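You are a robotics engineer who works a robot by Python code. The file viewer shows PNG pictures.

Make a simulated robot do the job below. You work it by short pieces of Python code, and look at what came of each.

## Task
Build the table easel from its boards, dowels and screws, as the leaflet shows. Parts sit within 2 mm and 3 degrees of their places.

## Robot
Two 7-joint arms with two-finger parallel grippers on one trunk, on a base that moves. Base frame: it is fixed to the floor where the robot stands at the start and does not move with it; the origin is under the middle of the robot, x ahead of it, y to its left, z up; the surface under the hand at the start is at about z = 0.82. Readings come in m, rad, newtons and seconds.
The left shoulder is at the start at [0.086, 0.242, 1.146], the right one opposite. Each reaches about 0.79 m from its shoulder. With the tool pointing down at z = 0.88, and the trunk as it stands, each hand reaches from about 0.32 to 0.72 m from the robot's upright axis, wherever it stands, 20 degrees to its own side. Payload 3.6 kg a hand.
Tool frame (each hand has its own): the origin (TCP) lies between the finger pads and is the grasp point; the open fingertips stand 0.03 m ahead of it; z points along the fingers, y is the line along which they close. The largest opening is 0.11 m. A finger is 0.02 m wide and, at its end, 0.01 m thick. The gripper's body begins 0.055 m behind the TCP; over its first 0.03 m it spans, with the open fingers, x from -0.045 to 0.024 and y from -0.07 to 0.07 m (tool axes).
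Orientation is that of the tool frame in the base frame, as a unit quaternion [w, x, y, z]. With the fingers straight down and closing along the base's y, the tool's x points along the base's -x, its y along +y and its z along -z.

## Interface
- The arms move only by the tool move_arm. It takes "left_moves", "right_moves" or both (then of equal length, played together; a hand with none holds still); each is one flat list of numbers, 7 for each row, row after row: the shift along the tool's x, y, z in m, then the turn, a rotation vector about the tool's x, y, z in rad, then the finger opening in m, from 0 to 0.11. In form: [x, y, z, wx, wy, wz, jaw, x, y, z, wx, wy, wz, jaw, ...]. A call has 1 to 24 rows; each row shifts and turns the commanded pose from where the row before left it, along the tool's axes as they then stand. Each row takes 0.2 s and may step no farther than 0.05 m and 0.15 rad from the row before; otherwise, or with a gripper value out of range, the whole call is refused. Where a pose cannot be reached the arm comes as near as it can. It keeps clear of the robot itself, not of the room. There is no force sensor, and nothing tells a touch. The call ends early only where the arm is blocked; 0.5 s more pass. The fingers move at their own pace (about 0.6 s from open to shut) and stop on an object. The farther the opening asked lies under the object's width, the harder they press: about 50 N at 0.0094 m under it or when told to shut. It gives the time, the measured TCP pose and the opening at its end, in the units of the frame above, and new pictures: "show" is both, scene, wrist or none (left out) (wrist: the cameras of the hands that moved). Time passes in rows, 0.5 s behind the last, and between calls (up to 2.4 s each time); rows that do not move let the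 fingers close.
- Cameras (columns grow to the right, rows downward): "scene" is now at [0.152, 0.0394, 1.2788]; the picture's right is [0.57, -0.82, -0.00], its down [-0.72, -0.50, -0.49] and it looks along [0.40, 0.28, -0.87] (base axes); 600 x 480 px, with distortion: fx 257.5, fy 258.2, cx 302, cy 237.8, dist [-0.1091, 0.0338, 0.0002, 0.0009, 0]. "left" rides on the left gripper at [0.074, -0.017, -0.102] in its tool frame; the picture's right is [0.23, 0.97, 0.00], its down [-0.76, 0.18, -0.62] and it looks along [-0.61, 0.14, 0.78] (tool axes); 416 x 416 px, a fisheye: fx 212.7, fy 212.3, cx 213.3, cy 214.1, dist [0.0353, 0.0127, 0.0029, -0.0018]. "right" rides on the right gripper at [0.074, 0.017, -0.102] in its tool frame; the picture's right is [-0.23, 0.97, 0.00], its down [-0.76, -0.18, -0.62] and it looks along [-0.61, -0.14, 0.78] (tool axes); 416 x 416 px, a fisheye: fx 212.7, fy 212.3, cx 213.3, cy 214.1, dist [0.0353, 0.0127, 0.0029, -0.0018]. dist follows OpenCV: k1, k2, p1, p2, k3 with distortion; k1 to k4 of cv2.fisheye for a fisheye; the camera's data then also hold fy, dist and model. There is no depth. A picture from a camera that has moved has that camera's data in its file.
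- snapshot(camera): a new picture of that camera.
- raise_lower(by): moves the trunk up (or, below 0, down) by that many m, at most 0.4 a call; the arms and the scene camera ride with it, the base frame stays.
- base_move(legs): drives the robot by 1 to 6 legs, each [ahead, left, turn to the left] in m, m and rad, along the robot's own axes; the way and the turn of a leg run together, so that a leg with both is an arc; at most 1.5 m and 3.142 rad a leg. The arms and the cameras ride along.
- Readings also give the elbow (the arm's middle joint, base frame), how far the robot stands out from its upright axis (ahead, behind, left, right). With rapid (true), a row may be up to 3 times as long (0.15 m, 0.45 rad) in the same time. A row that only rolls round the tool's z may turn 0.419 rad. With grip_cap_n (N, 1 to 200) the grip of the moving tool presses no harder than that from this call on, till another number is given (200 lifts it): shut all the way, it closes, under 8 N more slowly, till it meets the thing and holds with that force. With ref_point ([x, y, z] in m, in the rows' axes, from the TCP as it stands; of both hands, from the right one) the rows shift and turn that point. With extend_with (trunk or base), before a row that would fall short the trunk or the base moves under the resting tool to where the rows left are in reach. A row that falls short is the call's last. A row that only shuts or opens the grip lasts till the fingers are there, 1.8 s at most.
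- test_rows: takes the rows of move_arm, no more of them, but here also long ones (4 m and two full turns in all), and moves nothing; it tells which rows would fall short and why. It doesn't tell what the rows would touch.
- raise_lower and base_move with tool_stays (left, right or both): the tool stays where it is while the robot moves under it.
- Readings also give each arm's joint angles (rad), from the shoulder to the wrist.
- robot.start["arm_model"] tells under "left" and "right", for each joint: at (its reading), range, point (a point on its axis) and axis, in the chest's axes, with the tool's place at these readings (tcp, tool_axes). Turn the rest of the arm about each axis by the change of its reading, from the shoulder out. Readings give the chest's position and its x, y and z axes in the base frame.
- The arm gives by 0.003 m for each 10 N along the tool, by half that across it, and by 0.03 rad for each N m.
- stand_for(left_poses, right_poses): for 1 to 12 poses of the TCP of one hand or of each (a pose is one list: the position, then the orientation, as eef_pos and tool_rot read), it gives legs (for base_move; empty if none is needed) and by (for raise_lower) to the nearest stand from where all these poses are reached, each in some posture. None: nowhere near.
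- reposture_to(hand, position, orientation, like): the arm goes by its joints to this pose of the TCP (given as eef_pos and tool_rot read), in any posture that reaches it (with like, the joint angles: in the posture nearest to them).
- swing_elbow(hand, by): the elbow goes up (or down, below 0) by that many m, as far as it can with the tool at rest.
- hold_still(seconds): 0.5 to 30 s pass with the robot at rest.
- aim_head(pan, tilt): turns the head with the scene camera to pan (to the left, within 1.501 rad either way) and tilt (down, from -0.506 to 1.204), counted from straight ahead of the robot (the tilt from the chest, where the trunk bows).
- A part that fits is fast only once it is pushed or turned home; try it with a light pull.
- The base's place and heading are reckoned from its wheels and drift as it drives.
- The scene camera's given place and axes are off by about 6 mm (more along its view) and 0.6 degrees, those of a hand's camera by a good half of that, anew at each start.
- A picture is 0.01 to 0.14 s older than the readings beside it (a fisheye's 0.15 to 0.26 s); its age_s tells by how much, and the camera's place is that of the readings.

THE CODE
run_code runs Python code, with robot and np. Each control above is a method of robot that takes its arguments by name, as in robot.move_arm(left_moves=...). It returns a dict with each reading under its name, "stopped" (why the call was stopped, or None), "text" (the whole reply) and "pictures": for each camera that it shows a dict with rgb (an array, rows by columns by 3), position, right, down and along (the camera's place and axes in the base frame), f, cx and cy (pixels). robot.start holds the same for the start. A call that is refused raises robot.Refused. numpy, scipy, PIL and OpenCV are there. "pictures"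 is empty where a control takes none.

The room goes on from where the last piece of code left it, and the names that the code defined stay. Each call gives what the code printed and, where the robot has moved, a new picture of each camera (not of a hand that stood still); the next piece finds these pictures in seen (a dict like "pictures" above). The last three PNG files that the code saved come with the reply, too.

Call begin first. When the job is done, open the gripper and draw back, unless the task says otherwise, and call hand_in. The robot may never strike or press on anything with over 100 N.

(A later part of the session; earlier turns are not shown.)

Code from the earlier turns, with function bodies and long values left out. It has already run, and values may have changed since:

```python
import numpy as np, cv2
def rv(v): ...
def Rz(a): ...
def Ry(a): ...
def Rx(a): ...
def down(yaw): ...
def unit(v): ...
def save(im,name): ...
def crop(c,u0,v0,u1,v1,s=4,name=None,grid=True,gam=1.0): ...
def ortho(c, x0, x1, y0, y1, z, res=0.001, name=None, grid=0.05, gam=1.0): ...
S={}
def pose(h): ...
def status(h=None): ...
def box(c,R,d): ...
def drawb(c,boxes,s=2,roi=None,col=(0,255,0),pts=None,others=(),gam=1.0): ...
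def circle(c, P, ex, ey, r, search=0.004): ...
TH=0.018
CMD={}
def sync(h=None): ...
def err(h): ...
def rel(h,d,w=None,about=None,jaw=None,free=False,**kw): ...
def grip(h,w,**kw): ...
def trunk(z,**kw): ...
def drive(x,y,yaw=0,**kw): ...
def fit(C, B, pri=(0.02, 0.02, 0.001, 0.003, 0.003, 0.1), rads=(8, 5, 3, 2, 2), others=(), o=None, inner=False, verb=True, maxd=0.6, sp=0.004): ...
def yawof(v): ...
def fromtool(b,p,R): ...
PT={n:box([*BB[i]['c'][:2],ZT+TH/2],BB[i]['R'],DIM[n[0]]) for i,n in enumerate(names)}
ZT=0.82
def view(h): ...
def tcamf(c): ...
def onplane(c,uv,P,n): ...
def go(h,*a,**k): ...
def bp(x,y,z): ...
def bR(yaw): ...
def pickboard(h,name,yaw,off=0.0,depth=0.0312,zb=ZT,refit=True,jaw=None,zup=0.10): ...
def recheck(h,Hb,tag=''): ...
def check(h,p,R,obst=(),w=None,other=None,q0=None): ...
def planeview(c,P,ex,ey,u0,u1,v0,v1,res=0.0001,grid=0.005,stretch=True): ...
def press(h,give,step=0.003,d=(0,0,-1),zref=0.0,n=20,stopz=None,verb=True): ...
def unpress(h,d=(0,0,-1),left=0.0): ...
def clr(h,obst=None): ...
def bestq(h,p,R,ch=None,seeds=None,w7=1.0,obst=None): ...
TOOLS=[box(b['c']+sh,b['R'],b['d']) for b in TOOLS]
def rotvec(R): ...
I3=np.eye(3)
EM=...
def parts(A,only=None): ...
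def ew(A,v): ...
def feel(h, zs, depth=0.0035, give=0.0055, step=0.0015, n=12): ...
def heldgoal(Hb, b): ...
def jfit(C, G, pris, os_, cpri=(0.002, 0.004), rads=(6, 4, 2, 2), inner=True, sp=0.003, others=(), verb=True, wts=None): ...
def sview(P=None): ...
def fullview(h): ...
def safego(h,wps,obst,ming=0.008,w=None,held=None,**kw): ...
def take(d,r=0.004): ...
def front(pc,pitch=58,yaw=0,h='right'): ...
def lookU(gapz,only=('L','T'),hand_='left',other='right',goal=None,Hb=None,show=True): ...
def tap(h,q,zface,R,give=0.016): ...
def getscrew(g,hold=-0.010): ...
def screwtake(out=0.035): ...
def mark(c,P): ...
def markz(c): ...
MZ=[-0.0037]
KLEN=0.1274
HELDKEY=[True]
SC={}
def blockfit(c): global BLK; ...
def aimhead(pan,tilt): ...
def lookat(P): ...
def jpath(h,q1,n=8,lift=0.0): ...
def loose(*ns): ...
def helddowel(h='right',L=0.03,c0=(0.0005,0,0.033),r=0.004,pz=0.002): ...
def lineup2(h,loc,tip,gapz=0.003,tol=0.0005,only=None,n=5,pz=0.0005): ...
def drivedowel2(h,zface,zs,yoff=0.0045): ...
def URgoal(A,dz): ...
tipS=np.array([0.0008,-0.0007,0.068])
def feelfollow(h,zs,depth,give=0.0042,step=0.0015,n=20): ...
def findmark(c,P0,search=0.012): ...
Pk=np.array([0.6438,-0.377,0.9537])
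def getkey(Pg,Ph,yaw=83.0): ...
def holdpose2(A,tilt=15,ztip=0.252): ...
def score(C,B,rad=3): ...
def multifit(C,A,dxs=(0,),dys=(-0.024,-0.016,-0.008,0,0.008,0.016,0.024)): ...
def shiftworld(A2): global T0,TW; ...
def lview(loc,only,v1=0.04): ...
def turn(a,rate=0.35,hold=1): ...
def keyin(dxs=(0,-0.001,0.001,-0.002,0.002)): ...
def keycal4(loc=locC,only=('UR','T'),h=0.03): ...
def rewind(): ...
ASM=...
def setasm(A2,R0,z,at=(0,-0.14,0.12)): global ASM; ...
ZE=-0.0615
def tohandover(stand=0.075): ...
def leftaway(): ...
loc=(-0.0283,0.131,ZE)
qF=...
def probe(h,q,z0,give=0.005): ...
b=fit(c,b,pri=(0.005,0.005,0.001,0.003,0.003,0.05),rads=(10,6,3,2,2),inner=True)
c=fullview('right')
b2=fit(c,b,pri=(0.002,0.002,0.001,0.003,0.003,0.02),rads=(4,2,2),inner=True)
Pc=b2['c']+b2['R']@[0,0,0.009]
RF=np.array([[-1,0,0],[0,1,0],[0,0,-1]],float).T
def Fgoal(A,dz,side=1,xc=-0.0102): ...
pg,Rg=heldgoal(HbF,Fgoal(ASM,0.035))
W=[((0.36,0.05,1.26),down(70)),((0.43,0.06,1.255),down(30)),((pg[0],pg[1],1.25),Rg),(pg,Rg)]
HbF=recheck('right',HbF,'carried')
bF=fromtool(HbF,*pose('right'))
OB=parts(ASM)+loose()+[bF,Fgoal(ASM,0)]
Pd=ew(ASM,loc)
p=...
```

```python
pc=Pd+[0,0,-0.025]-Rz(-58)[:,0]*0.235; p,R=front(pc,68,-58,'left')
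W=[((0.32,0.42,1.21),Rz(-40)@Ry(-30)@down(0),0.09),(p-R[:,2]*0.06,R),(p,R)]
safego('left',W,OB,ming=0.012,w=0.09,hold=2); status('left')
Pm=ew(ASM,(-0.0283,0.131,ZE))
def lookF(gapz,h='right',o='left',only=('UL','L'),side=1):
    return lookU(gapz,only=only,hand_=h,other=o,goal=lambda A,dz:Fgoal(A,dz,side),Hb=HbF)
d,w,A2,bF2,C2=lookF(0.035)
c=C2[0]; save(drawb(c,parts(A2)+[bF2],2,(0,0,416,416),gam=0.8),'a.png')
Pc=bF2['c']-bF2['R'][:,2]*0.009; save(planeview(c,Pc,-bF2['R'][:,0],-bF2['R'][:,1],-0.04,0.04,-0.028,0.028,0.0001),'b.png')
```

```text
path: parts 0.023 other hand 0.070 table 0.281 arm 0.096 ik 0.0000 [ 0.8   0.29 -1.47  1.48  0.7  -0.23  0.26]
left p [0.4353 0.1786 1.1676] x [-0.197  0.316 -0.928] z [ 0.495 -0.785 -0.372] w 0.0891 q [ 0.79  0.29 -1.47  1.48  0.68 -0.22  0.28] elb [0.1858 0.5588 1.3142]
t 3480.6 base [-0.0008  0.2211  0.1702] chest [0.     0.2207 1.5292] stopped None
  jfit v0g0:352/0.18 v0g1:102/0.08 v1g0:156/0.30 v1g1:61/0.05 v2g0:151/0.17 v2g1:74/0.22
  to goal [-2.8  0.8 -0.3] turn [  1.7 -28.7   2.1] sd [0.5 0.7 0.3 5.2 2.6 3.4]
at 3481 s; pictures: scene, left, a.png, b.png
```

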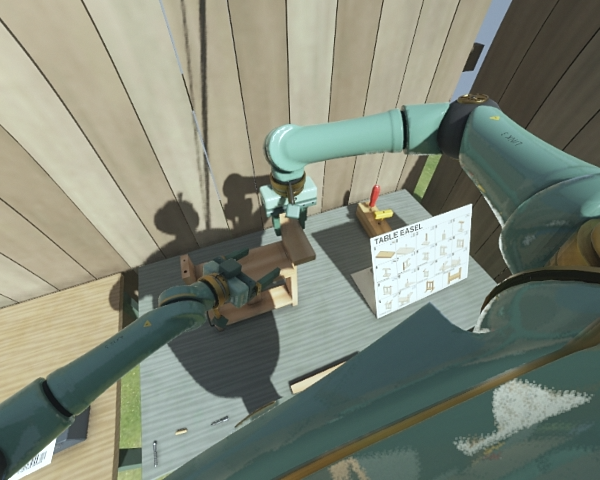

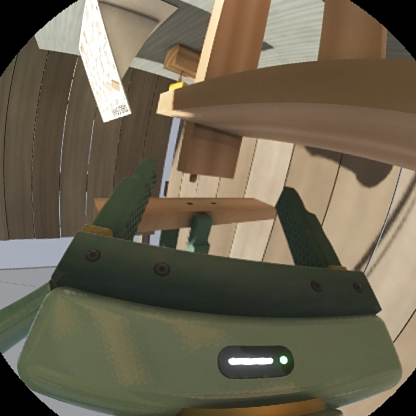

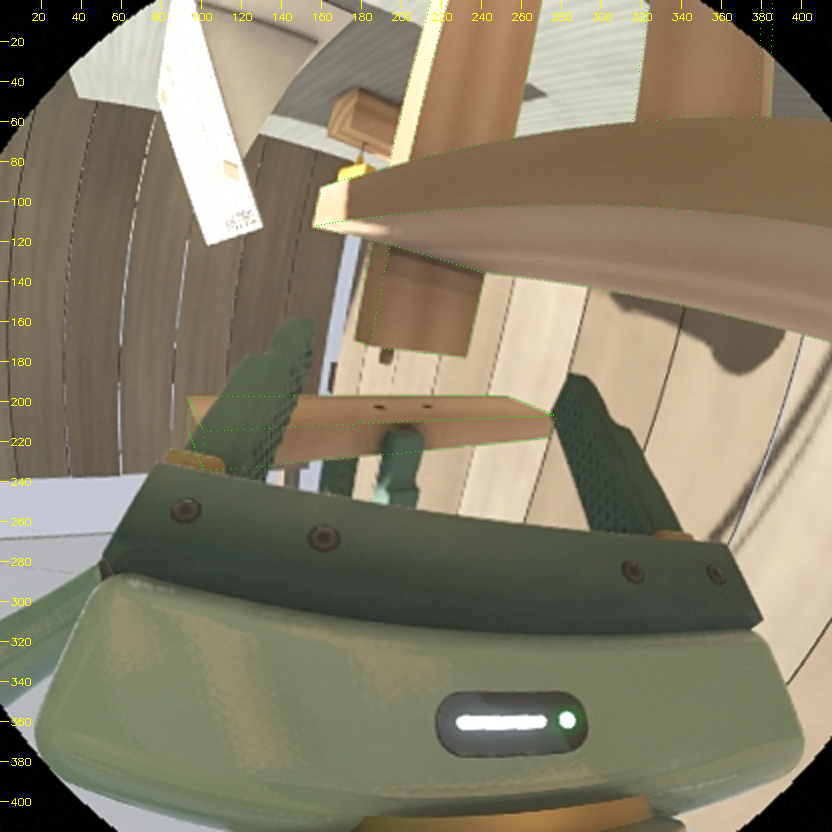

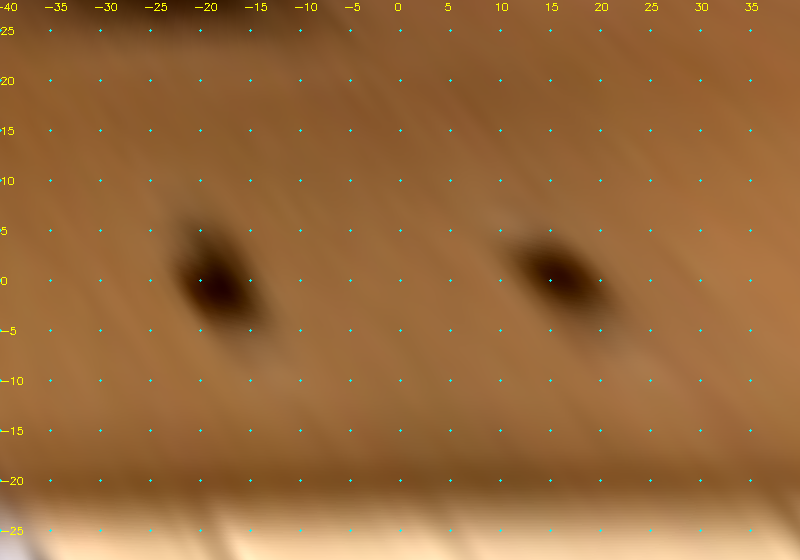

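```python
rel('right',d+[0,0,-0.019],w=w,about=Pm+[0,0,0.035],step=0.01,hold=3)
for i in range(3):
    HbF=recheck('right',HbF); d,w,A2,bF2,C2=lookF(0.016)
    if np.abs(d).max()<0.0006 and np.abs(w).max()<0.006: break
    rel('right',d*0.85,w=w*0.8,about=Pm+[0,0,0.016],hold=3)
c=C2[0]; Pd=ew(A2,loc); ex=unit(np.cross(Pd-c['position'],[0,0,1]))
save(planeview(c,Pd,ex,(0,0,1),-0.025,0.04,-0.008,0.03,0.0001),'b.png'); save(drawb(C2[1],parts(A2)+[bF2],2,(0,0,416,416),gam=0.8),'a.png')
```

```text
in hand  0.0497 [-18.   -0.1  25.7] turned [-2.  5.  1.]
  jfit v0g0:352/0.16 v0g1:127/0.10 v1g0:116/0.18 v1g1:62/0.05 v2g0:126/0.19 v2g1:70/0.14
  to goal [ 1.4  0.3 -0.3] turn [-1.9 -3.6 -0.2] sd [0.4 0.9 0.3 4.7 2.3 3.3]
 in hand  0.0497 [-18.   -0.2  26. ] turned [-1.  3.  1.]
  jfit v0g0:351/0.17 v0g1:126/0.11 v1g0:125/0.21 v1g1:64/0.05 v2g0:124/0.18 v2g1:68/0.09
  to goal [-1.1  0.3 -0.4] turn [ 1.8  1.9 -1.1] sd [0.4 0.9 0.3 4.8 2.3 3.3]
 in hand  0.0497 [-18.   -0.2  25.9] turned [-0. -0. -0.]
  jfit v0g0:355/0.18 v0g1:116/0.10 v1g0:116/0.19 v1g1:64/0.04 v2g0:123/0.19 v2g1:66/0.09
  to goal [-0.1 -0.6  0.5] turn [ 0.4  2.  -1.5] sd [0.4 0.9 0.3 4.9 2.3 3.3]
at 3484 s; pictures: scene, right, b.png, a.png
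```

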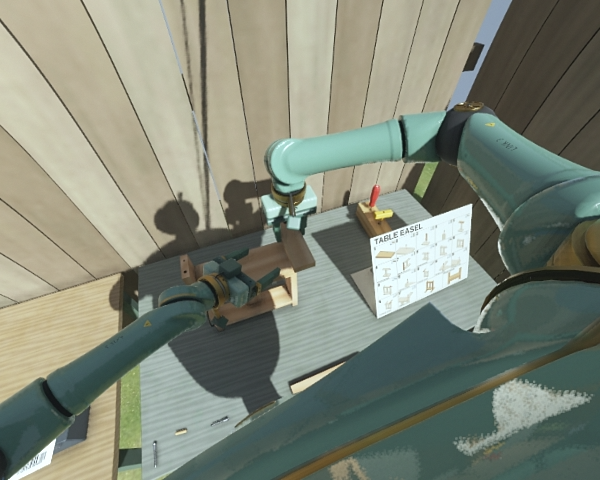

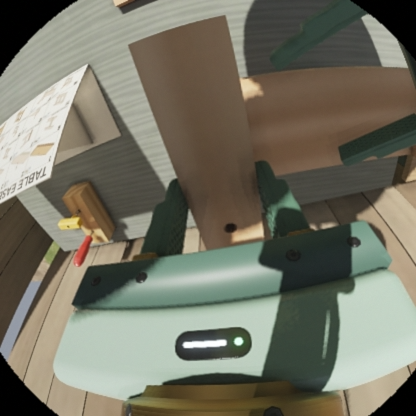

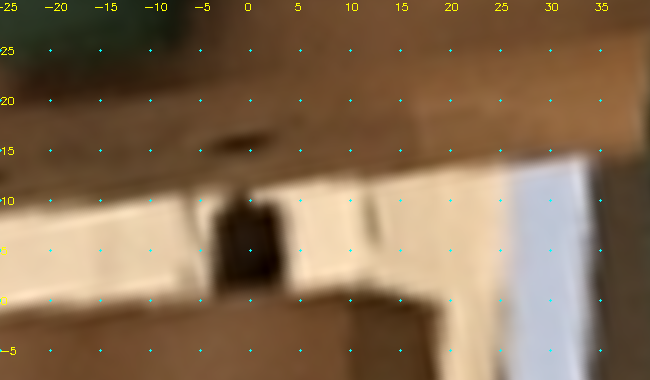

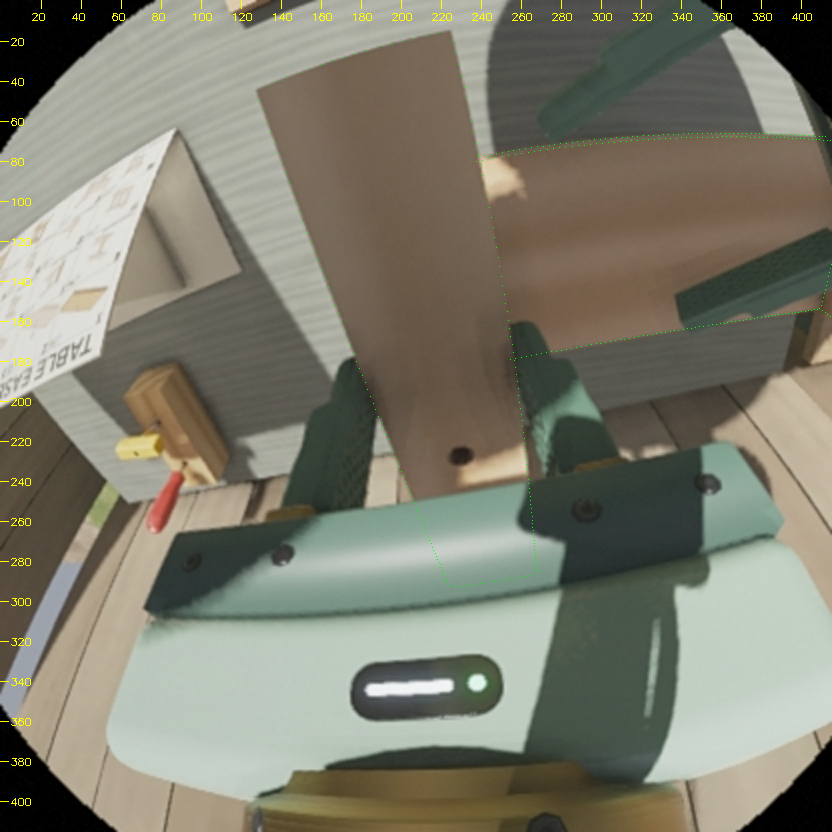

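```python
zs=pose('right')[0][2]+d[2]-0.0062; print(pose('right')[0],qF-down(35)[:,1]*0.0045)
rel('right',(-0.0005,-0.0005,-0.003),w=w*0.6,about=Pm+[0,0,0.016],hold=2)
ok=feel('right',zs,depth=0.004,give=0.004,step=0.0012); print(ok,err('right'))
HbF=recheck('right',HbF); d,w,A2,bF2,C2=lookF(0.0)
c=C2[0]; Pd=ew(A2,loc); ex=unit(np.cross(Pd-c['position'],[0,0,1]))
save(planeview(c,Pd,ex,(0,0,1),-0.025,0.04,-0.008,0.03,0.0001),'b.png')
```

```text
[0.4777 0.0719 1.2108] [0.4779 0.0704 1.2005]
  depth/give -1.2/-1.2 -1.2/0.0 -0.2/0.2 1.5/-0.3 1.6/0.8 3.7/-0.1 4.0/0.8
True (array([0.0007, 0.0008, 0.0008]), array([-0.0032, -0.0073,  0.0006]))
 in hand  0.0497 [-18.   -0.3  26.1] turned [-1.  2.  1.]
  jfit v0g0:354/0.19 v0g1:116/0.15 v1g0:101/0.17 v1g1:65/0.05 v2g0:118/0.17 v2g1:67/0.10
  to goal [ 0.6  0.2 -6.5] turn [1.3 2.2 0.8] sd [0.4 0.9 0.3 5.1 2.3 3.3]
at 3489 s; pictures: scene, right, b.png
```

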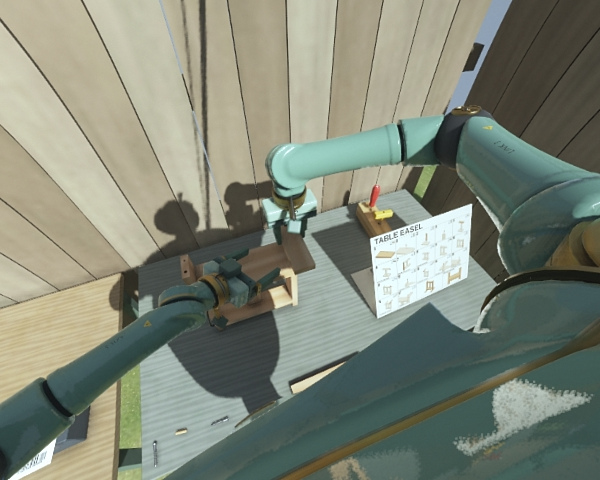

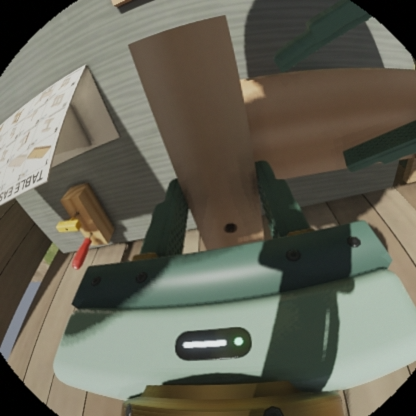

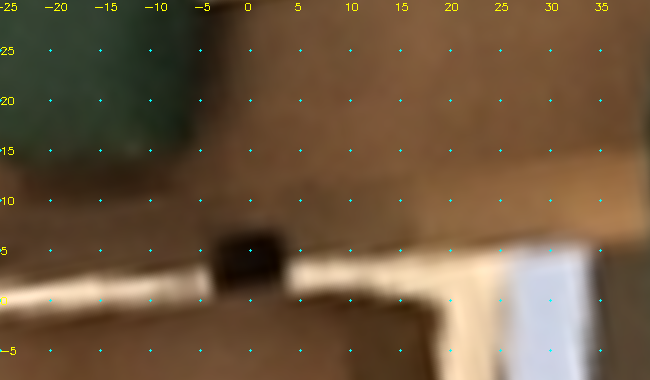

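```python
zhome=pose('right')[0][2]+d[2]
press('right',0.012,step=0.0022,zref=zhome); print(err('right'))
unpress('right',left=0.001)
HbF=recheck('right',HbF); d,w,A2,bF2,C2=lookF(0.0)
grip('right',0.075); sync('right'); rel('right',(0,0,0.045),step=0.02,free=True)
tap('right',ew(A2,(-0.024,0.131,ZE)),1.1806,down(0),give=0.015)
ASM['has']=['L','M','T','UL','UR','FL']
EM['FL']=box((-0.0101,0.131,ZE-0.009),I3,(0.24,0.05,TH)); EM['FR']=box((-0.0101,-0.131,ZE-0.009),I3,(0.24,0.05,TH))
cl=fullview('left'); cr=fullview('right'); cs=sview()
def partfit(C,names=None,pri=(0.002,0.002,0.002,0.02,0.02,0.03)):
    names=names or ASM['has']; rest=[n for n in ASM['has'] if n not in names]
    Gs=[[b] for b in parts(ASM,names)]+([parts(ASM,rest)] if rest else [])
    G,C2,cov=jfit(C,Gs,[pri]*len(names)+([(0.003,0.003,0.001,0.003,0.003,0.01)] if rest else []),[np.mean([b['c'] for b in g],0) for g in Gs],rads=(5,3,2,2),verb=False)
    A=ASM
    if rest: Q=G[-1][0]['R']@Gs[-1][0]['R'].T; A=dict(ASM,p=G[-1][0]['c']+Q@(ASM['p']-Gs[-1][0]['c']),R=Q@ASM['R'])
    for n,g,b in zip(names,G,parts(A,names)): print(' ',n,((g[0]['c']-b['c'])@A['R']*1e3).round(1),(rotvec(A['R'].T@g[0]['R'])*1e3).round(0))
    return A,G,C2
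A2,G,C2=partfit([cl,cr,cs],['FL'])
c=C2[0]; Pd=ew(A2,loc); ex=unit(np.cross(Pd-c['position'],[0,0,1]))
save(planeview(c,Pd,ex,(0,0,1),-0.055,0.04,-0.015,0.03,0.00012),'b.png')
```

```text
(z,give) 5.1/1.6 5.4/4.1 3.2/4.1 3.3/6.4 1.4/6.7 1.5/9.0 1.4/11.1 1.4/12.5 lat [-0.5  0.4]
(array([-0.0005,  0.0004,  0.0125]), array([-0.0071, -0.0067,  0.0029]))
 in hand  0.0497 [-18.   -0.2  25.9] turned [-0. -2. -1.]
  jfit v0g0:325/0.17 v0g1:132/0.20 v1g0:73/0.11 v1g1:62/0.04 v2g0:112/0.20 v2g1:58/0.13
  to goal [0.9 1.3 0.2] turn [-0.4  2.  -0.7] sd [0.3 0.9 0.3 4.8 1.8 3.3]
  (z,give) 1.8/0.3 -1.6/-0.6 -1.6/1.9 -1.6/4.4 -1.6/6.9 -1.7/9.3 -1.7/11.8 -1.7/14.3 -1.7/15.5 lat [0.4 0. ]
  FL [-0.1  0.3  0.6] [-6.  4. -3.]
at 3504 s; pictures: scene, right, b.png
```

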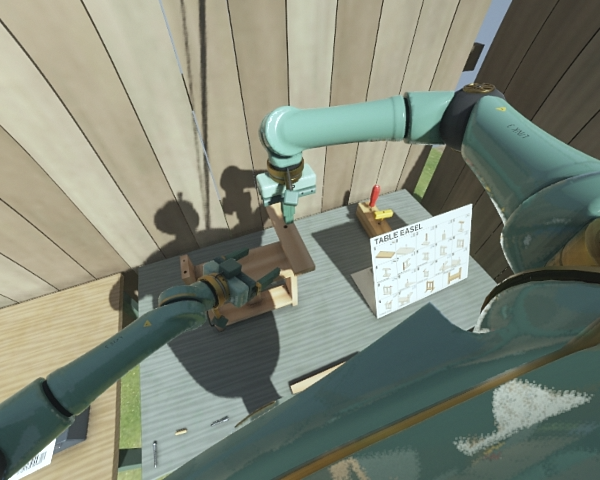

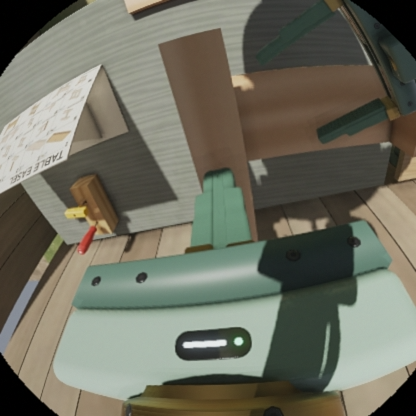

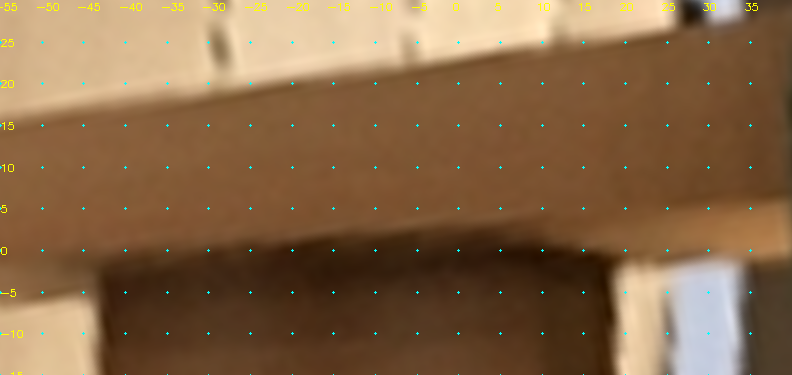

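```python
setasm(A2,Rx(180),ZT+0.2811,at=(0,0.131,ZE))
p,R=CMD['left']; OB=parts(ASM)+loose()
safego('left',[(p-R[:,2]*0.06,R),((0.32,0.42,1.21),Rz(-40)@Ry(-30)@down(0),0.022),((0.28,0.52,1.16),down(0))],OB,ming=0.012)
safego('right',[((0.44,0.09,1.37),down(35),0.024)],OB)
trunk(1.45)
safego('left',[((0.24,0.55,1.02),down(0))],OB)
im=getscrew(np.array([0.1925,0.572])); save(im,'rod.png')
rel('left',(0,0,0.06),free=True); trunk(1.53)
tohandover(0.085); d,im=screwtake(); save(im,'a.png'); print(d)
```

```text
ASM [0.5099 0.2031 1.1011] yaw -0.77
  path: parts 0.039 other hand 0.108 table 0.288 arm 0.109 ik 0.0000 [ 0.97  0.99 -1.48  2.08  1.57 -1.64  1.44]
  path: parts 0.065 other hand 0.336 table 0.425 arm 0.235 ik 0.0000 [ 1.69  0.81 -1.62  1.9   2.28 -1.93  1.28]
  path: parts 0.178 other hand 0.344 table 0.170 arm 0.233 ik 0.0000 [ 0.76  1.07 -1.46  2.03  1.34 -1.44  1.3 ]
 rod [0.1973 0.5716 0.824 ] 0.0 0.23
 picked; off by [-0.  -0.8  0.3] width 0.0055
  path: parts 0.160 other hand 0.366 table 0.520 arm 0.290 ik 0.0000 [ 1.55  0.94 -1.57  2.02  2.28 -1.04  1.19]
  path: parts 0.128 other hand 0.097 table 0.196 arm 0.180 ik 0.0000 [ 0.76  0.51 -0.85  1.92  1.79 -1.53 -0.08]
 head by arm [ 2.7  2.2 47.3] by eye [ 3.1  2.9 47.3] 0.25
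[-0.006   0.0229 -0.0193]
at 3528 s; pictures: scene, right, left, rod.png, a.png
```

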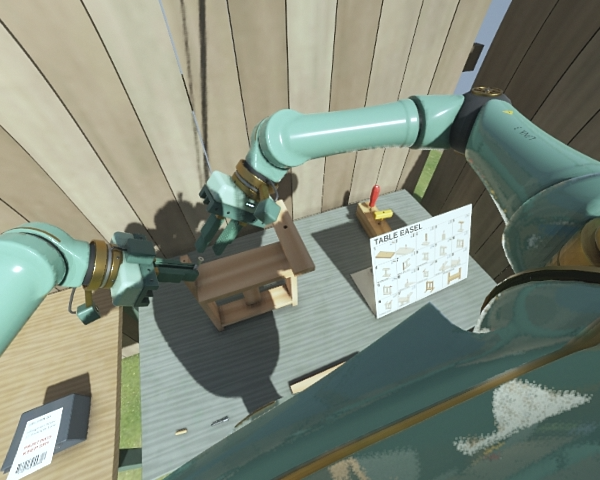

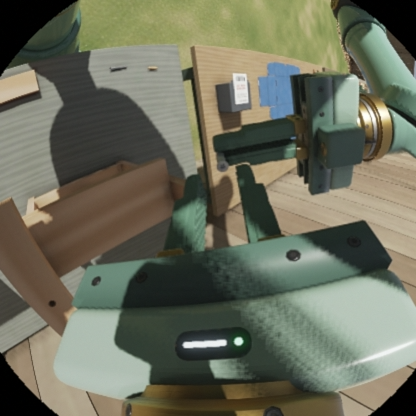

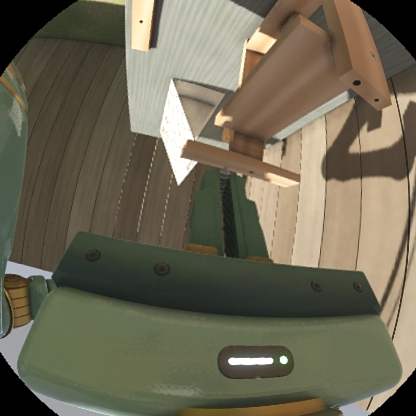

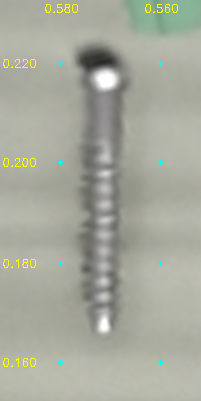

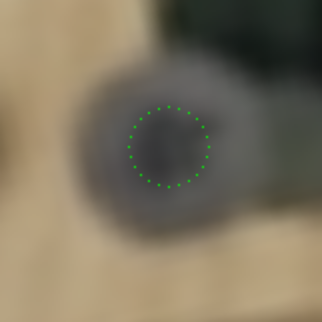

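```python
take(d); leftaway()
locF=(0.0058,0.131,ZE-0.018); P=ew(ASM,locF); Rr=down(35)
safego('right',[((0.44,0.2,1.33),Rr),((P[0],P[1],1.30),Rr),(P+[0,0,tipS[2]+0.03],Rr)],parts(ASM),step=0.03,hold=2,held=[box((0,0,0.045),I3,(0.008,0.008,0.052))])
cr=fullview('right')
save(drawb(cr,[],8,(180,120,260,210),gam=0.7,pts=[cr['tp']+cr['tR']@tipS,cr['tp']+cr['tR']@(tipS-[0,0,0.051])]),'b.png')
```

```text
taken 0.0082
  path: parts 0.180 other hand 0.047 table 0.346 arm 0.188 ik 0.0000 [ 0.76  0.87 -1.1   2.13  1.73 -2.04  1.62]
  path: parts 0.027 other hand 0.147 table 0.388 arm 0.232 ik 0.0001 [ 1.66  0.7  -1.89  1.57  2.1  -1.56  0.86]
at 3541 s; pictures: scene, right, left, b.png
```

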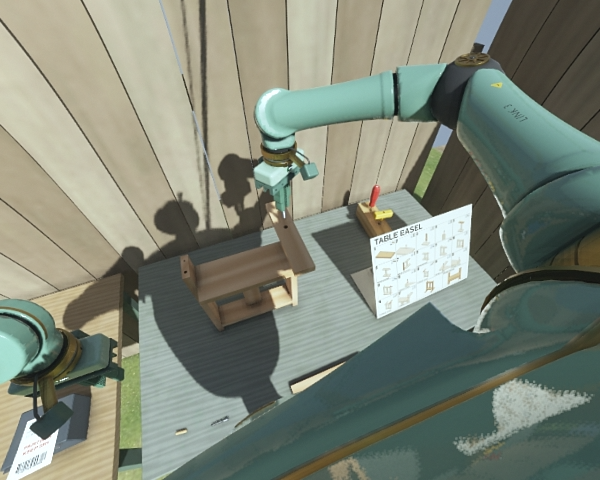

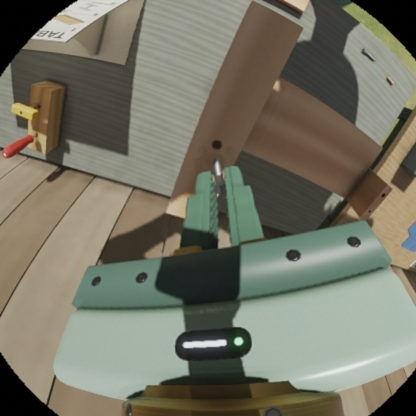

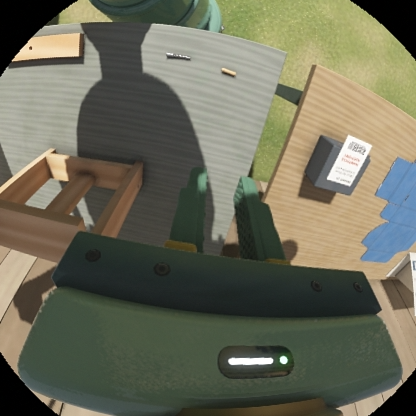

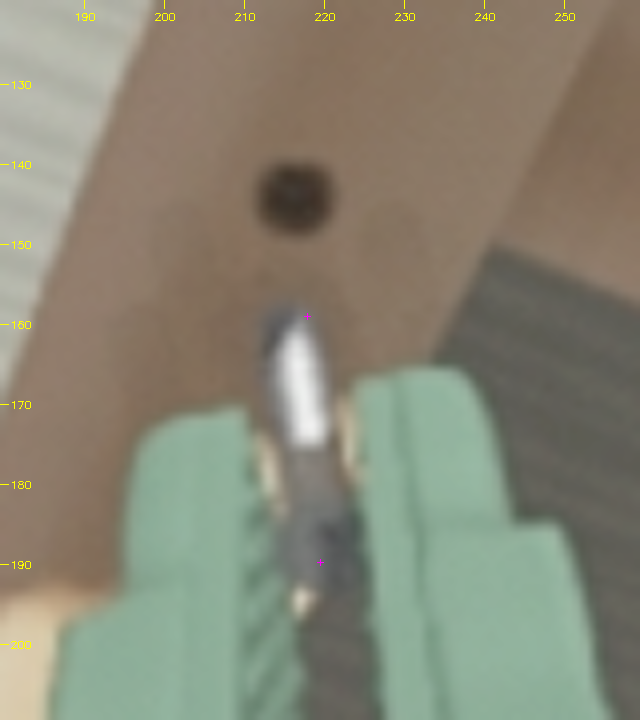

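```python
def setscrew2(loc,only,uv,yaw,cr):
    P=ew(ASM,loc); ct=tcamf(cr); t2=onplane(ct,uv,(0,0,0.068),(0,0,1))[0]; hd=np.array([0.0008,0,0.0175]); a=unit(t2-hd); print(t2,a)
    Rr=down(yaw); Rr2=rv(np.cross(Rr@a,[0,0,-1]))@Rr
    go('right',[(P+[0,0,0.012]-Rr2@t2,Rr2)],step=0.015,hold=2)
    d,A2,c=lineup2('right',loc,t2,gapz=0.003,only=only,tol=0.0005,n=4)
    save(crop(c,180,120,260,210,8,gam=0.6),'b.png')
    zs=P[2]-(Rr2@t2)[2]
    dep=feelfollow('right',zs,0.03,step=0.0018)
    c=view('right'); save(crop(c,180,120,260,210,8,gam=0.6),'a.png'); return zs,dep
def startscrew(hd=np.array([0.0008,0,0.0175]),ang=0.9):
    rel('right',(0,0,0.0012),hold=0)
    p,R=CMD['right']; ax=p+R@hd; z0=pose('right')[0][2]
    W=[(ax+rv([0,0,-a_])@(p-ax),rv([0,0,-a_])@R) for a_ in np.arange(0.1,ang+0.01,0.1)]
    go('right',W,free=False,hold=1); print(err('right'),(z0-pose('right')[0][2])*1e3)
    unpress('right'); grip('right',0.024); rel('right',(0,0,0.045),step=0.02,free=True,hold=2)
zs,dep=setscrew2(locF,['FL','L'],(215.8,160.2),35,cr)
if dep>0.017: startscrew()
```

```text
[ 0.0002 -0.0028  0.068 ] [-0.012  -0.0545  0.9984]
  hole from tip [ -2.7  -1.7 -12.7] z 0.5
  hole from tip [-0.2 -1.  -3.5] z 0.7
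  hole from tip [ 0.2 -0.3 -2.4] z -0.8
  depth/give -0.4/-0.0 1.1/0.3 2.9/0.3 4.7/0.3 5.0/1.8 8.3/0.3 8.8/1.6 11.1/1.1 13.5/0.5 14.2/1.6 15.2/2.4 15.6/3.8 17.0/4.2 17.5/5.5 lat [0.2 0.5]
(array([ 0.0004, -0.0003,  0.0018]), array([-0.0056, -0.004 ,  0.0007])) 2.1999999999999797
at 3556 s; pictures: scene, right, b.png, a.png
```

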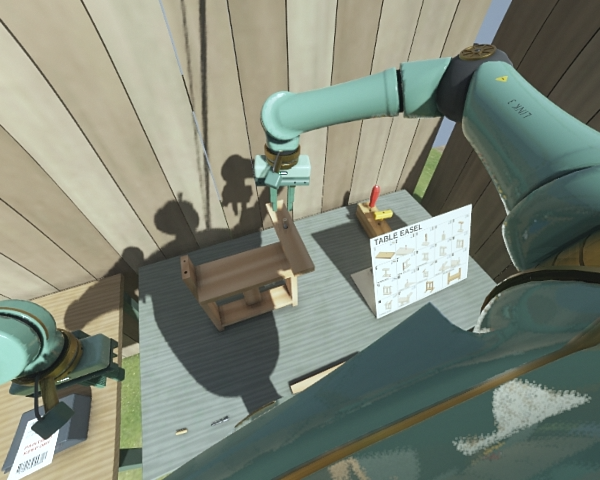

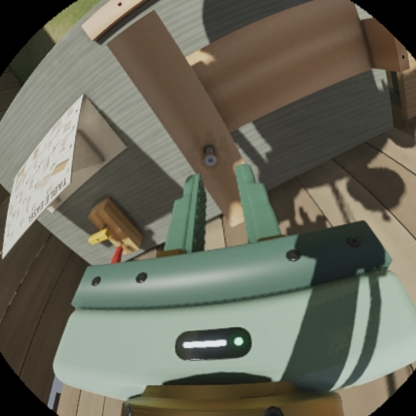

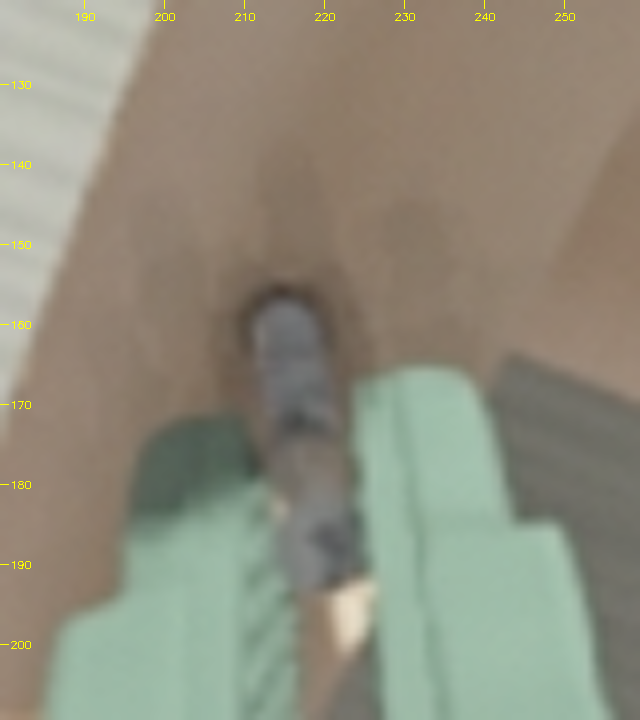

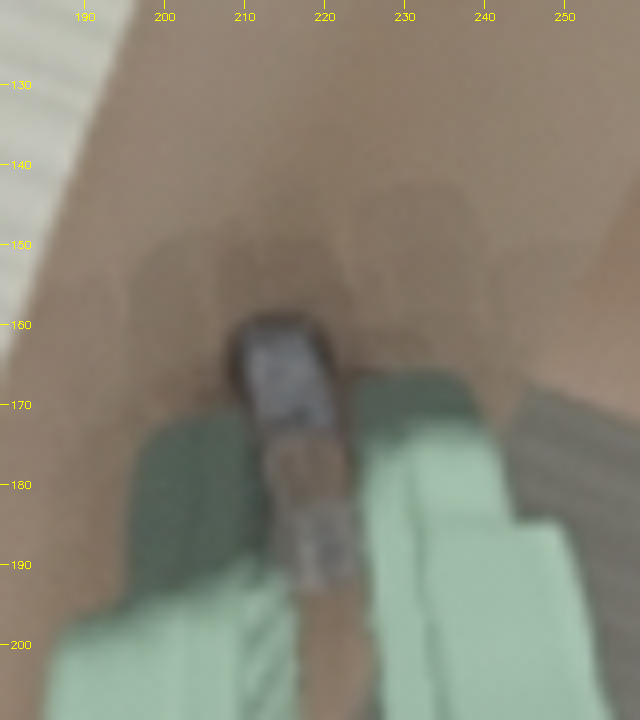

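```python
SCR=[box(ew(ASM,locF)+[0,0,0.016],I3,(0.01,0.01,0.034))]
def toblock():
    safego('left',[(bp(0.33,0.22,1.28),bR(-10),0.022)],parts(ASM)+SCR)
    safego('right',[(bp(0.38,-0.26,1.40),bR(35))],parts(ASM)+SCR,step=0.035); trunk(1.45)
    drive(-0.005,-0.15,50,turnfirst=True)
toblock(); status()
R=down(82.9)
def tokey():
    global Pk
    R=down(82.9)
    safego('right',[((0.50,-0.15,1.31),R,0.042),((0.58,-0.29,1.28),R),((Pk[0],Pk[1],1.22),R),((Pk[0],Pk[1],1.05),R)],parts(ASM)+SCR+TOOLS,step=0.035,hold=3); clr('right')
    c=view('right'); Ph=blockfit(c); Pk,sc=findmark(c,np.r_[Ph[:2],0.9537]); print(Ph,Pk,sc)
    save(ortho(c,Pk[0]-0.04,Pk[0]+0.04,Pk[1]-0.06,Pk[1]+0.06,Pk[2],0.0002,grid=0.01),'a.png'); return Ph
Ph=tokey()
```

```text
path: parts 0.191 other hand 0.306 table 0.363 arm 0.283 ik 0.0000 [ 0.96  0.92 -1.08  2.23  2.05 -2.2   1.79]
  path: parts 0.042 other hand 0.314 table 0.434 arm 0.211 ik 0.0002 [ 1.95  0.99 -1.84  2.03  2.36 -1.85  0.99]
left p [0.0407 0.2438 1.1995] x [-0.764 -0.645 -0.002] z [ 0.005 -0.003 -1.   ] w 0.022 q [ 1.34  0.99 -1.5   2.25  1.97 -1.87  1.68] elb [-0.2393  0.326   1.4004]
right p [ 0.439  -0.0257  1.3208] x [-0.087 -0.996 -0.001] z [ 0.002  0.001 -1.   ] w 0.0237 q [ 1.92  1.   -1.77  2.05  2.38 -1.9   1.03] elb [ 0.5084 -0.3065  1.5037]
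t 3565.9 base [-0.0036 -0.1507  0.8742] chest [-0.0009 -0.1483  1.4481] stopped None
  path: parts 0.048 other hand 0.364 table 0.200 arm 0.176 ik 0.0000 [ 1.81  1.59 -2.54  1.38  2.   -0.99 -0.58]
  right arm clear 0.176 [ 1.8   1.58 -2.54  1.38  2.   -0.97 -0.59] [ 0.449 -0.474  1.43 ]
  fit n 187/193 med 0.21 in 0.78 e [ 5.3  3.2  0.4  0.2  0.1 -1.4] sd [0.2 0.1 0.4 1.8 2.  2.1]
[ 0.6429 -0.3731  0.888 ] [ 0.6428 -0.3762  0.9537] 0.4979092478752136
at 3571 s; pictures: scene, right, left, a.png
```

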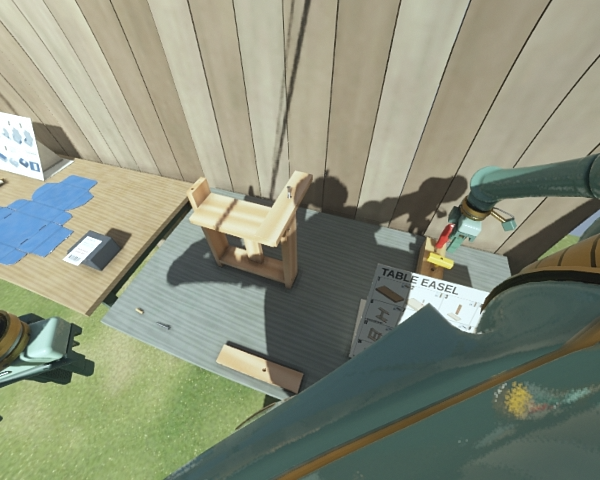

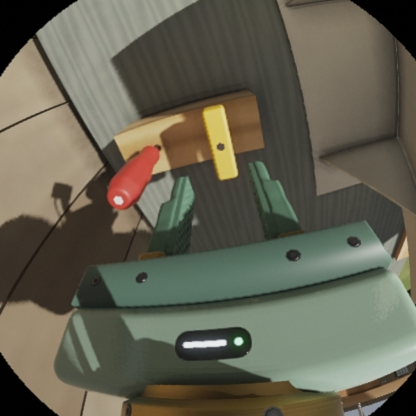

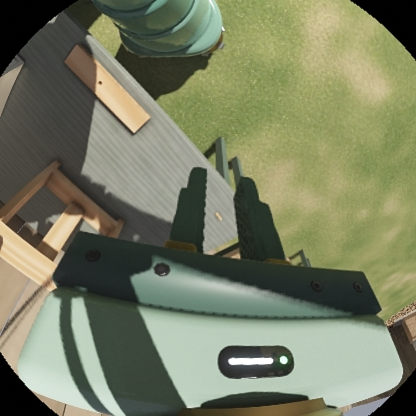

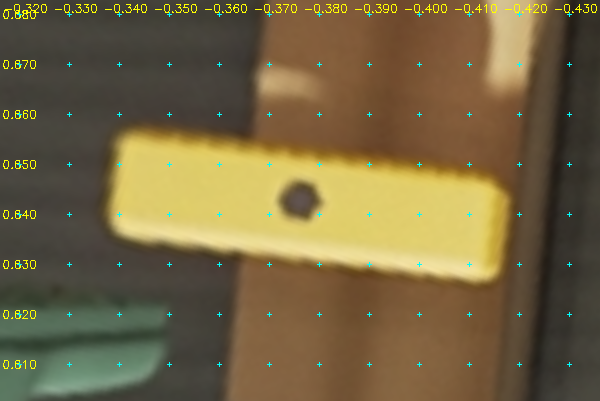

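```python
def getkey(Pg,Ph,yaw=83.0,lean=0.0):
    R=down(yaw)@rv([0,lean,0])
    for zz in (1.03,0.995):
        go('right',[((Pg[0],Pg[1],zz),R,0.042)],step=0.02,hold=3)
        c=view('right'); Pg,t,sc,im=mark(c,Pg); print(Pg,t*1e3,sc)
        if sc<0.15: raise RuntimeError('mark not found')
    d=np.r_[(Pg-R[:,0]*0.0004-c['tp'])[:2],0]
    rel('right',d,hold=0); rel('right',(0,0,0.950-CMD['right'][0][2]),step=0.015,hold=2)
    c=view('right'); P2,t,sc,im=mark(c,Pg); print(' at handle',t*1e3,sc)
    if sc>0.15 and abs(t[0]-0.0004)>0.0008: rel('right',R[:,0]*[1,1,0]*(t[0]-0.0004)*0.8,hold=1)
    print(grip('right',0.0),err('right')); HELDKEY[0]=True; MZ[0]=-0.0033
    for i,dz in enumerate((0.008,0.012,0.015,0.015,0.02,0.035)):
        e=err('right')[0]; rel('right',(e[0]*0.5,e[1]*0.5,dz),step=0.008 if i<5 else 0.015,hold=1)
        c=view('right'); z,sc=markz(c); print('  up %.0f'%((pose('right')[0][2]-0.95)*1e3),'give',(err('right')[0]*1e3).round(1),'mark z %.1f %.2f'%(z*1e3,sc),S['right_width'])
        if sc>0.15 and z>0.002: raise RuntimeError('key creeps')
    return z
z=getkey(Pk,Ph,82.8,-0.015)
MZ[0]=z; KT=np.array([-0.0002,-0.0006,MZ[0]+KLEN])
p=CMD['right'][0]
go('right',[((p[0],p[1],1.25),down(82.8)),((0.56,-0.27,1.31),None),((0.47,-0.13,1.35),down(80))],step=0.03); clr('right')
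trunk(1.50); print(markz(view('right')))
drive(0.005,0.245,3); status(); print(markz(view('right')))
```

```text
[ 0.6437 -0.3755  0.9537] [ 0.0687 -0.15   76.0461] 0.5211184024810791
[ 0.6444 -0.374   0.9537] [-0.2967  0.8746 41.3896] 0.5736930966377258
 at handle [ 0.527  -0.0305 -5.0294] 0.4979950189590454
0.0214 (array([ 0.    , -0.0017, -0.0014]), array([ 0.0011,  0.0032, -0.0019]))
  up 7 give [-1.2 -1.  -1.1] mark z -5.0 0.44 0.0214
  up 18 give [-0.4 -0.6 -1.9] mark z -5.0 0.40 0.0214
  up 34 give [-0.3 -1.2 -1.2] mark z -5.0 0.41 0.0214
  up 49 give [ 0.7 -0.4 -0.7] mark z -4.9 0.41 0.0214
  up 70 give [-1.1 -0.   0.3] mark z -5.0 0.44 0.0214
  up 105 give [-0.2 -0.2  0.3] mark z -4.9 0.41 0.0214
  right arm clear 0.301 [ 1.34  1.34 -0.99  2.2   2.65 -2.4   1.26] [ 0.486 -0.408  1.445]
(np.float64(-0.005278736277565768), 0.5288541913032532)
left p [0.3231 0.4796 1.246 ] x [-0.993  0.119 -0.002] z [ 0.002 -0.002 -1.   ] w 0.022 q [ 1.42  0.98 -1.63  2.23  1.94 -1.78  1.64] elb [0.1937 0.7356 1.4661]
right p [ 0.3424 -0.091   1.3967] x [-0.84  -0.543 -0.003] z [ 0.004 -0.001 -1.   ] w 0.0214 q [ 1.5   1.35 -1.18  2.19  2.61 -2.33  1.2 ] elb [ 0.1498 -0.2913  1.5027]
t 3591.6 base [0.004  0.2398 0.0552] chest [0.0066 0.2421 1.4991] stopped None
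(np.float64(-0.0056701282261826524), 0.5427261590957642)
at 3592 s; pictures: scene, right, left
```

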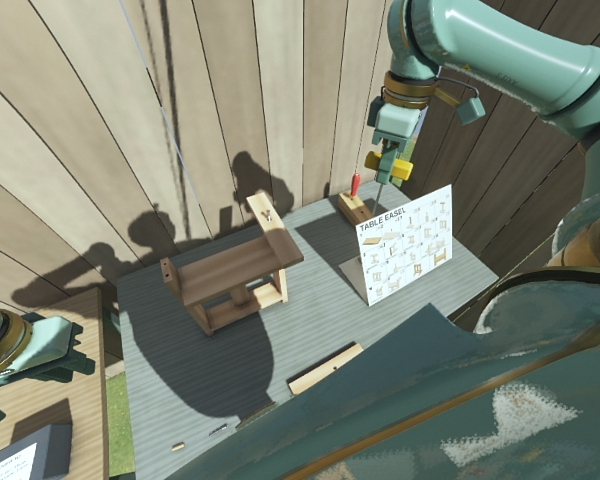

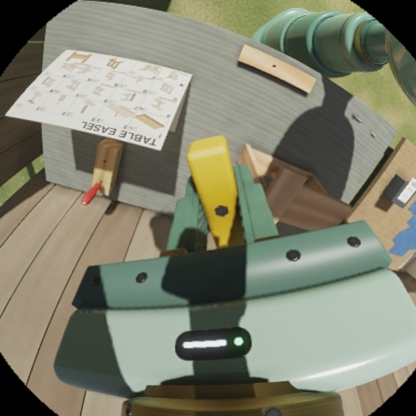

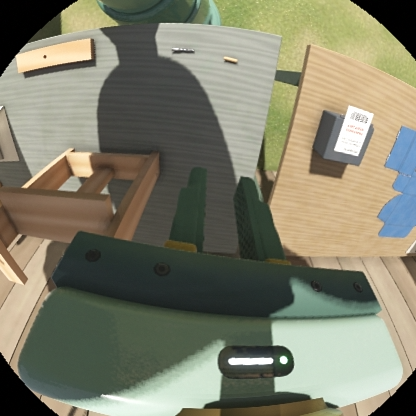

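```python
cl=fullview('left'); A2=multifit([cl],ASM,dxs=(-0.005,0.005),dys=(-0.008,0,0.008)); shiftworld(A2)
def holdpose3(A,tilt=15,zE=-0.034,ytip=-0.118):
    R=Rz(yawof(A['R'][:,0]))@Rx(-90+tilt)@down(90); tipP=ew(A,(-0.0109,ytip,zE)); return tipP-R[:,2]*0.03,R
ph,Rh=holdpose3(ASM); pp=ph-Rh[:,2]*0.07; OB=parts(ASM)+SCR
q1=check('left',pp,Rh,OB,0.096,q0=[0.87,0.48,-0.83,0.81,2.74,-1.74,1.93])
W=jpath('left',q1,8,lift=0.02); W[-1]=(pp,Rh); W[0]=(W[0][0],W[0][1],0.096)
safego('left',W,OB,ming=0.015,w=0.096,hold=2); status('left')
cl=fullview('left'); A2=multifit([cl],ASM,dxs=(0,),dys=(-0.007,0,0.007)); print((ew(A2,(-0.0109,-0.131,-0.034))-ew(ASM,(-0.0109,-0.131,-0.034)))*1e3)
save(drawb(cl,parts(A2),2,(0,0,416,416),gam=0.8),'a.png')
```

```text
multifit 0.70(1,-1) 0.70(1,-1) 0.70(1,-1) 0.70(1,-1) 0.70(1,-1) 0.70(1,-1)
  world moved [-1.1  1.1] turn -1.3
 left q [ 0.82  0.42 -0.83  0.72  2.71 -1.71  1.83] err 0.0001 other hand 0.505 table 0.312 leaflet 0.561 arm 0.731 parts 0.045 arm 0.212
  path: parts 0.041 other hand 0.422 table 0.312 arm 0.212 ik 0.0000 [ 0.86  0.45 -0.98  0.72  2.83 -1.66  1.77]
left p [0.5019 0.4177 1.1593] x [-0.003 -0.259  0.966] z [-0.019 -0.966 -0.259] w 0.0955 q [ 0.81  0.4  -0.78  0.7   2.68 -1.73  1.84] elb [0.2315 0.6023 1.3089]
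t 3596.1 base [0.0031 0.2415 0.054 ] chest [0.005  0.2436 1.5015] stopped None
  multifit 0.89(1,-0) 0.89(1,-0) 0.89(1,-0)
[ 1.0227 -0.4528 -0.6278]
at 3596 s; pictures: scene, left, a.png
```

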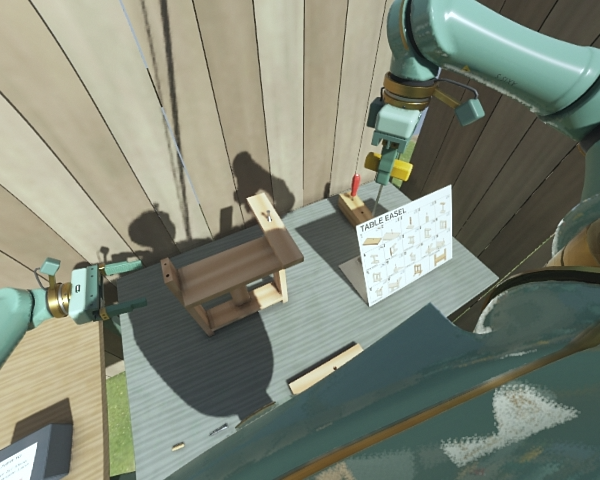

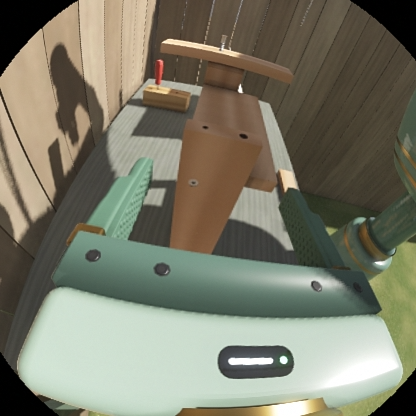

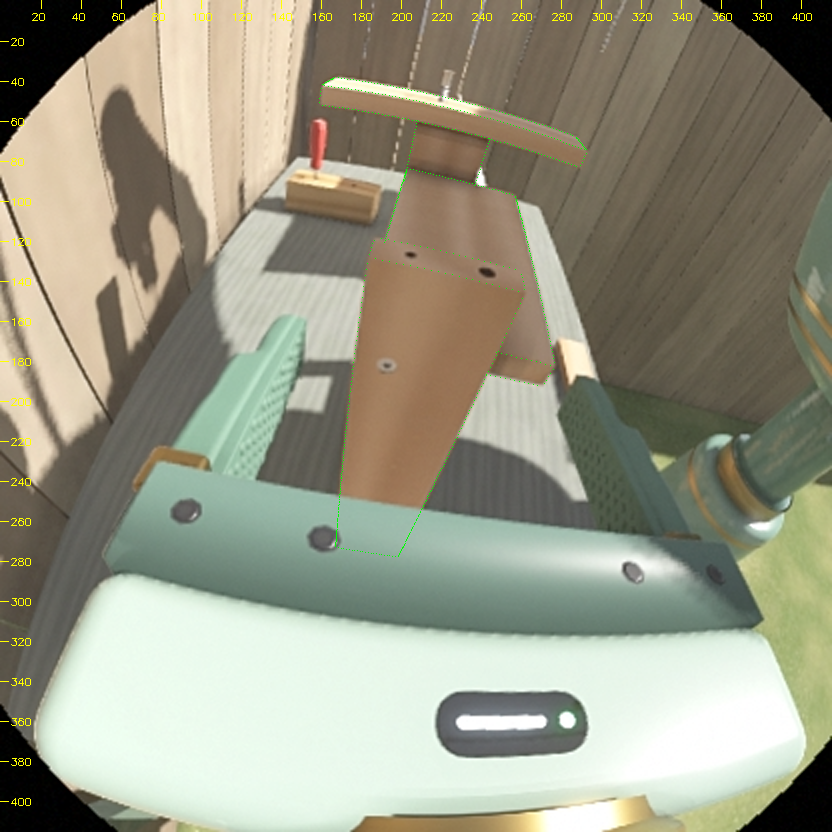

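```python
dd=(ew(A2,(-0.0109,-0.131,-0.034))-ew(ASM,(-0.0109,-0.131,-0.034)))*[1,1,0]
go('left',[(ph+dd,Rh)],step=0.015,hold=2)
print(grip('left',0.0),err('left')); e,w=err('left'); rel('left',e*0.8,w=w*0.8,hold=1); print(err('left'))
MZ[0]=-0.0055; KT[2]=MZ[0]+KLEN; SC.clear()
locC=(-0.0109,-0.125,ZE); Pl=ew(ASM,locC)
safego('right',[((0.42,0.12,1.38),down(60)),((Pl[0],Pl[1],1.345),down(75))],parts(ASM)+SCR,held=[box((0,0,0.065),I3,(0.01,0.01,0.125))],step=0.035,hold=1); status('right')
r=keycal4(locC,('UR','L'),h=0.022); print(r*1e3)
```

```text
0.0678 (array([-0.0007, -0.0008,  0.0003]), array([ 0.0024, -0.0013,  0.005 ]))
(array([-0.0001, -0.0002,  0.0001]), array([-0.0015, -0.0002,  0.003 ]))
  path: parts 0.055 other hand 0.071 table 0.397 arm 0.217 ik 0.0001 [ 1.41 -0.19 -1.06  0.88  1.98 -2.38  0.61]
right p [0.499  0.3302 1.3421] x [-0.255 -0.967 -0.   ] z [ 0.  0. -1.] w 0.0214 q [ 1.42 -0.19 -1.1   0.9   2.   -2.35  0.6 ] elb [0.3336 0.1043 1.4668]
t 3603.2 base [0.0031 0.2416 0.054 ] chest [0.0061 0.2438 1.4993] stopped None
-15 0.3999999999999438 [-0.3  1.9 23.6]
75 0.699999999999942 [-1.2  1.7 21.8]
165 1.199999999999939 [-2.2 -0.1 21.6]
255 0.4999999999999432 [-0.9 -0.  20.8]
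[-0.324  -0.8801] [0.9025 0.3362]
[ 0.2893 -0.2719]
at 3616 s; pictures: scene, right, left, a.png
```

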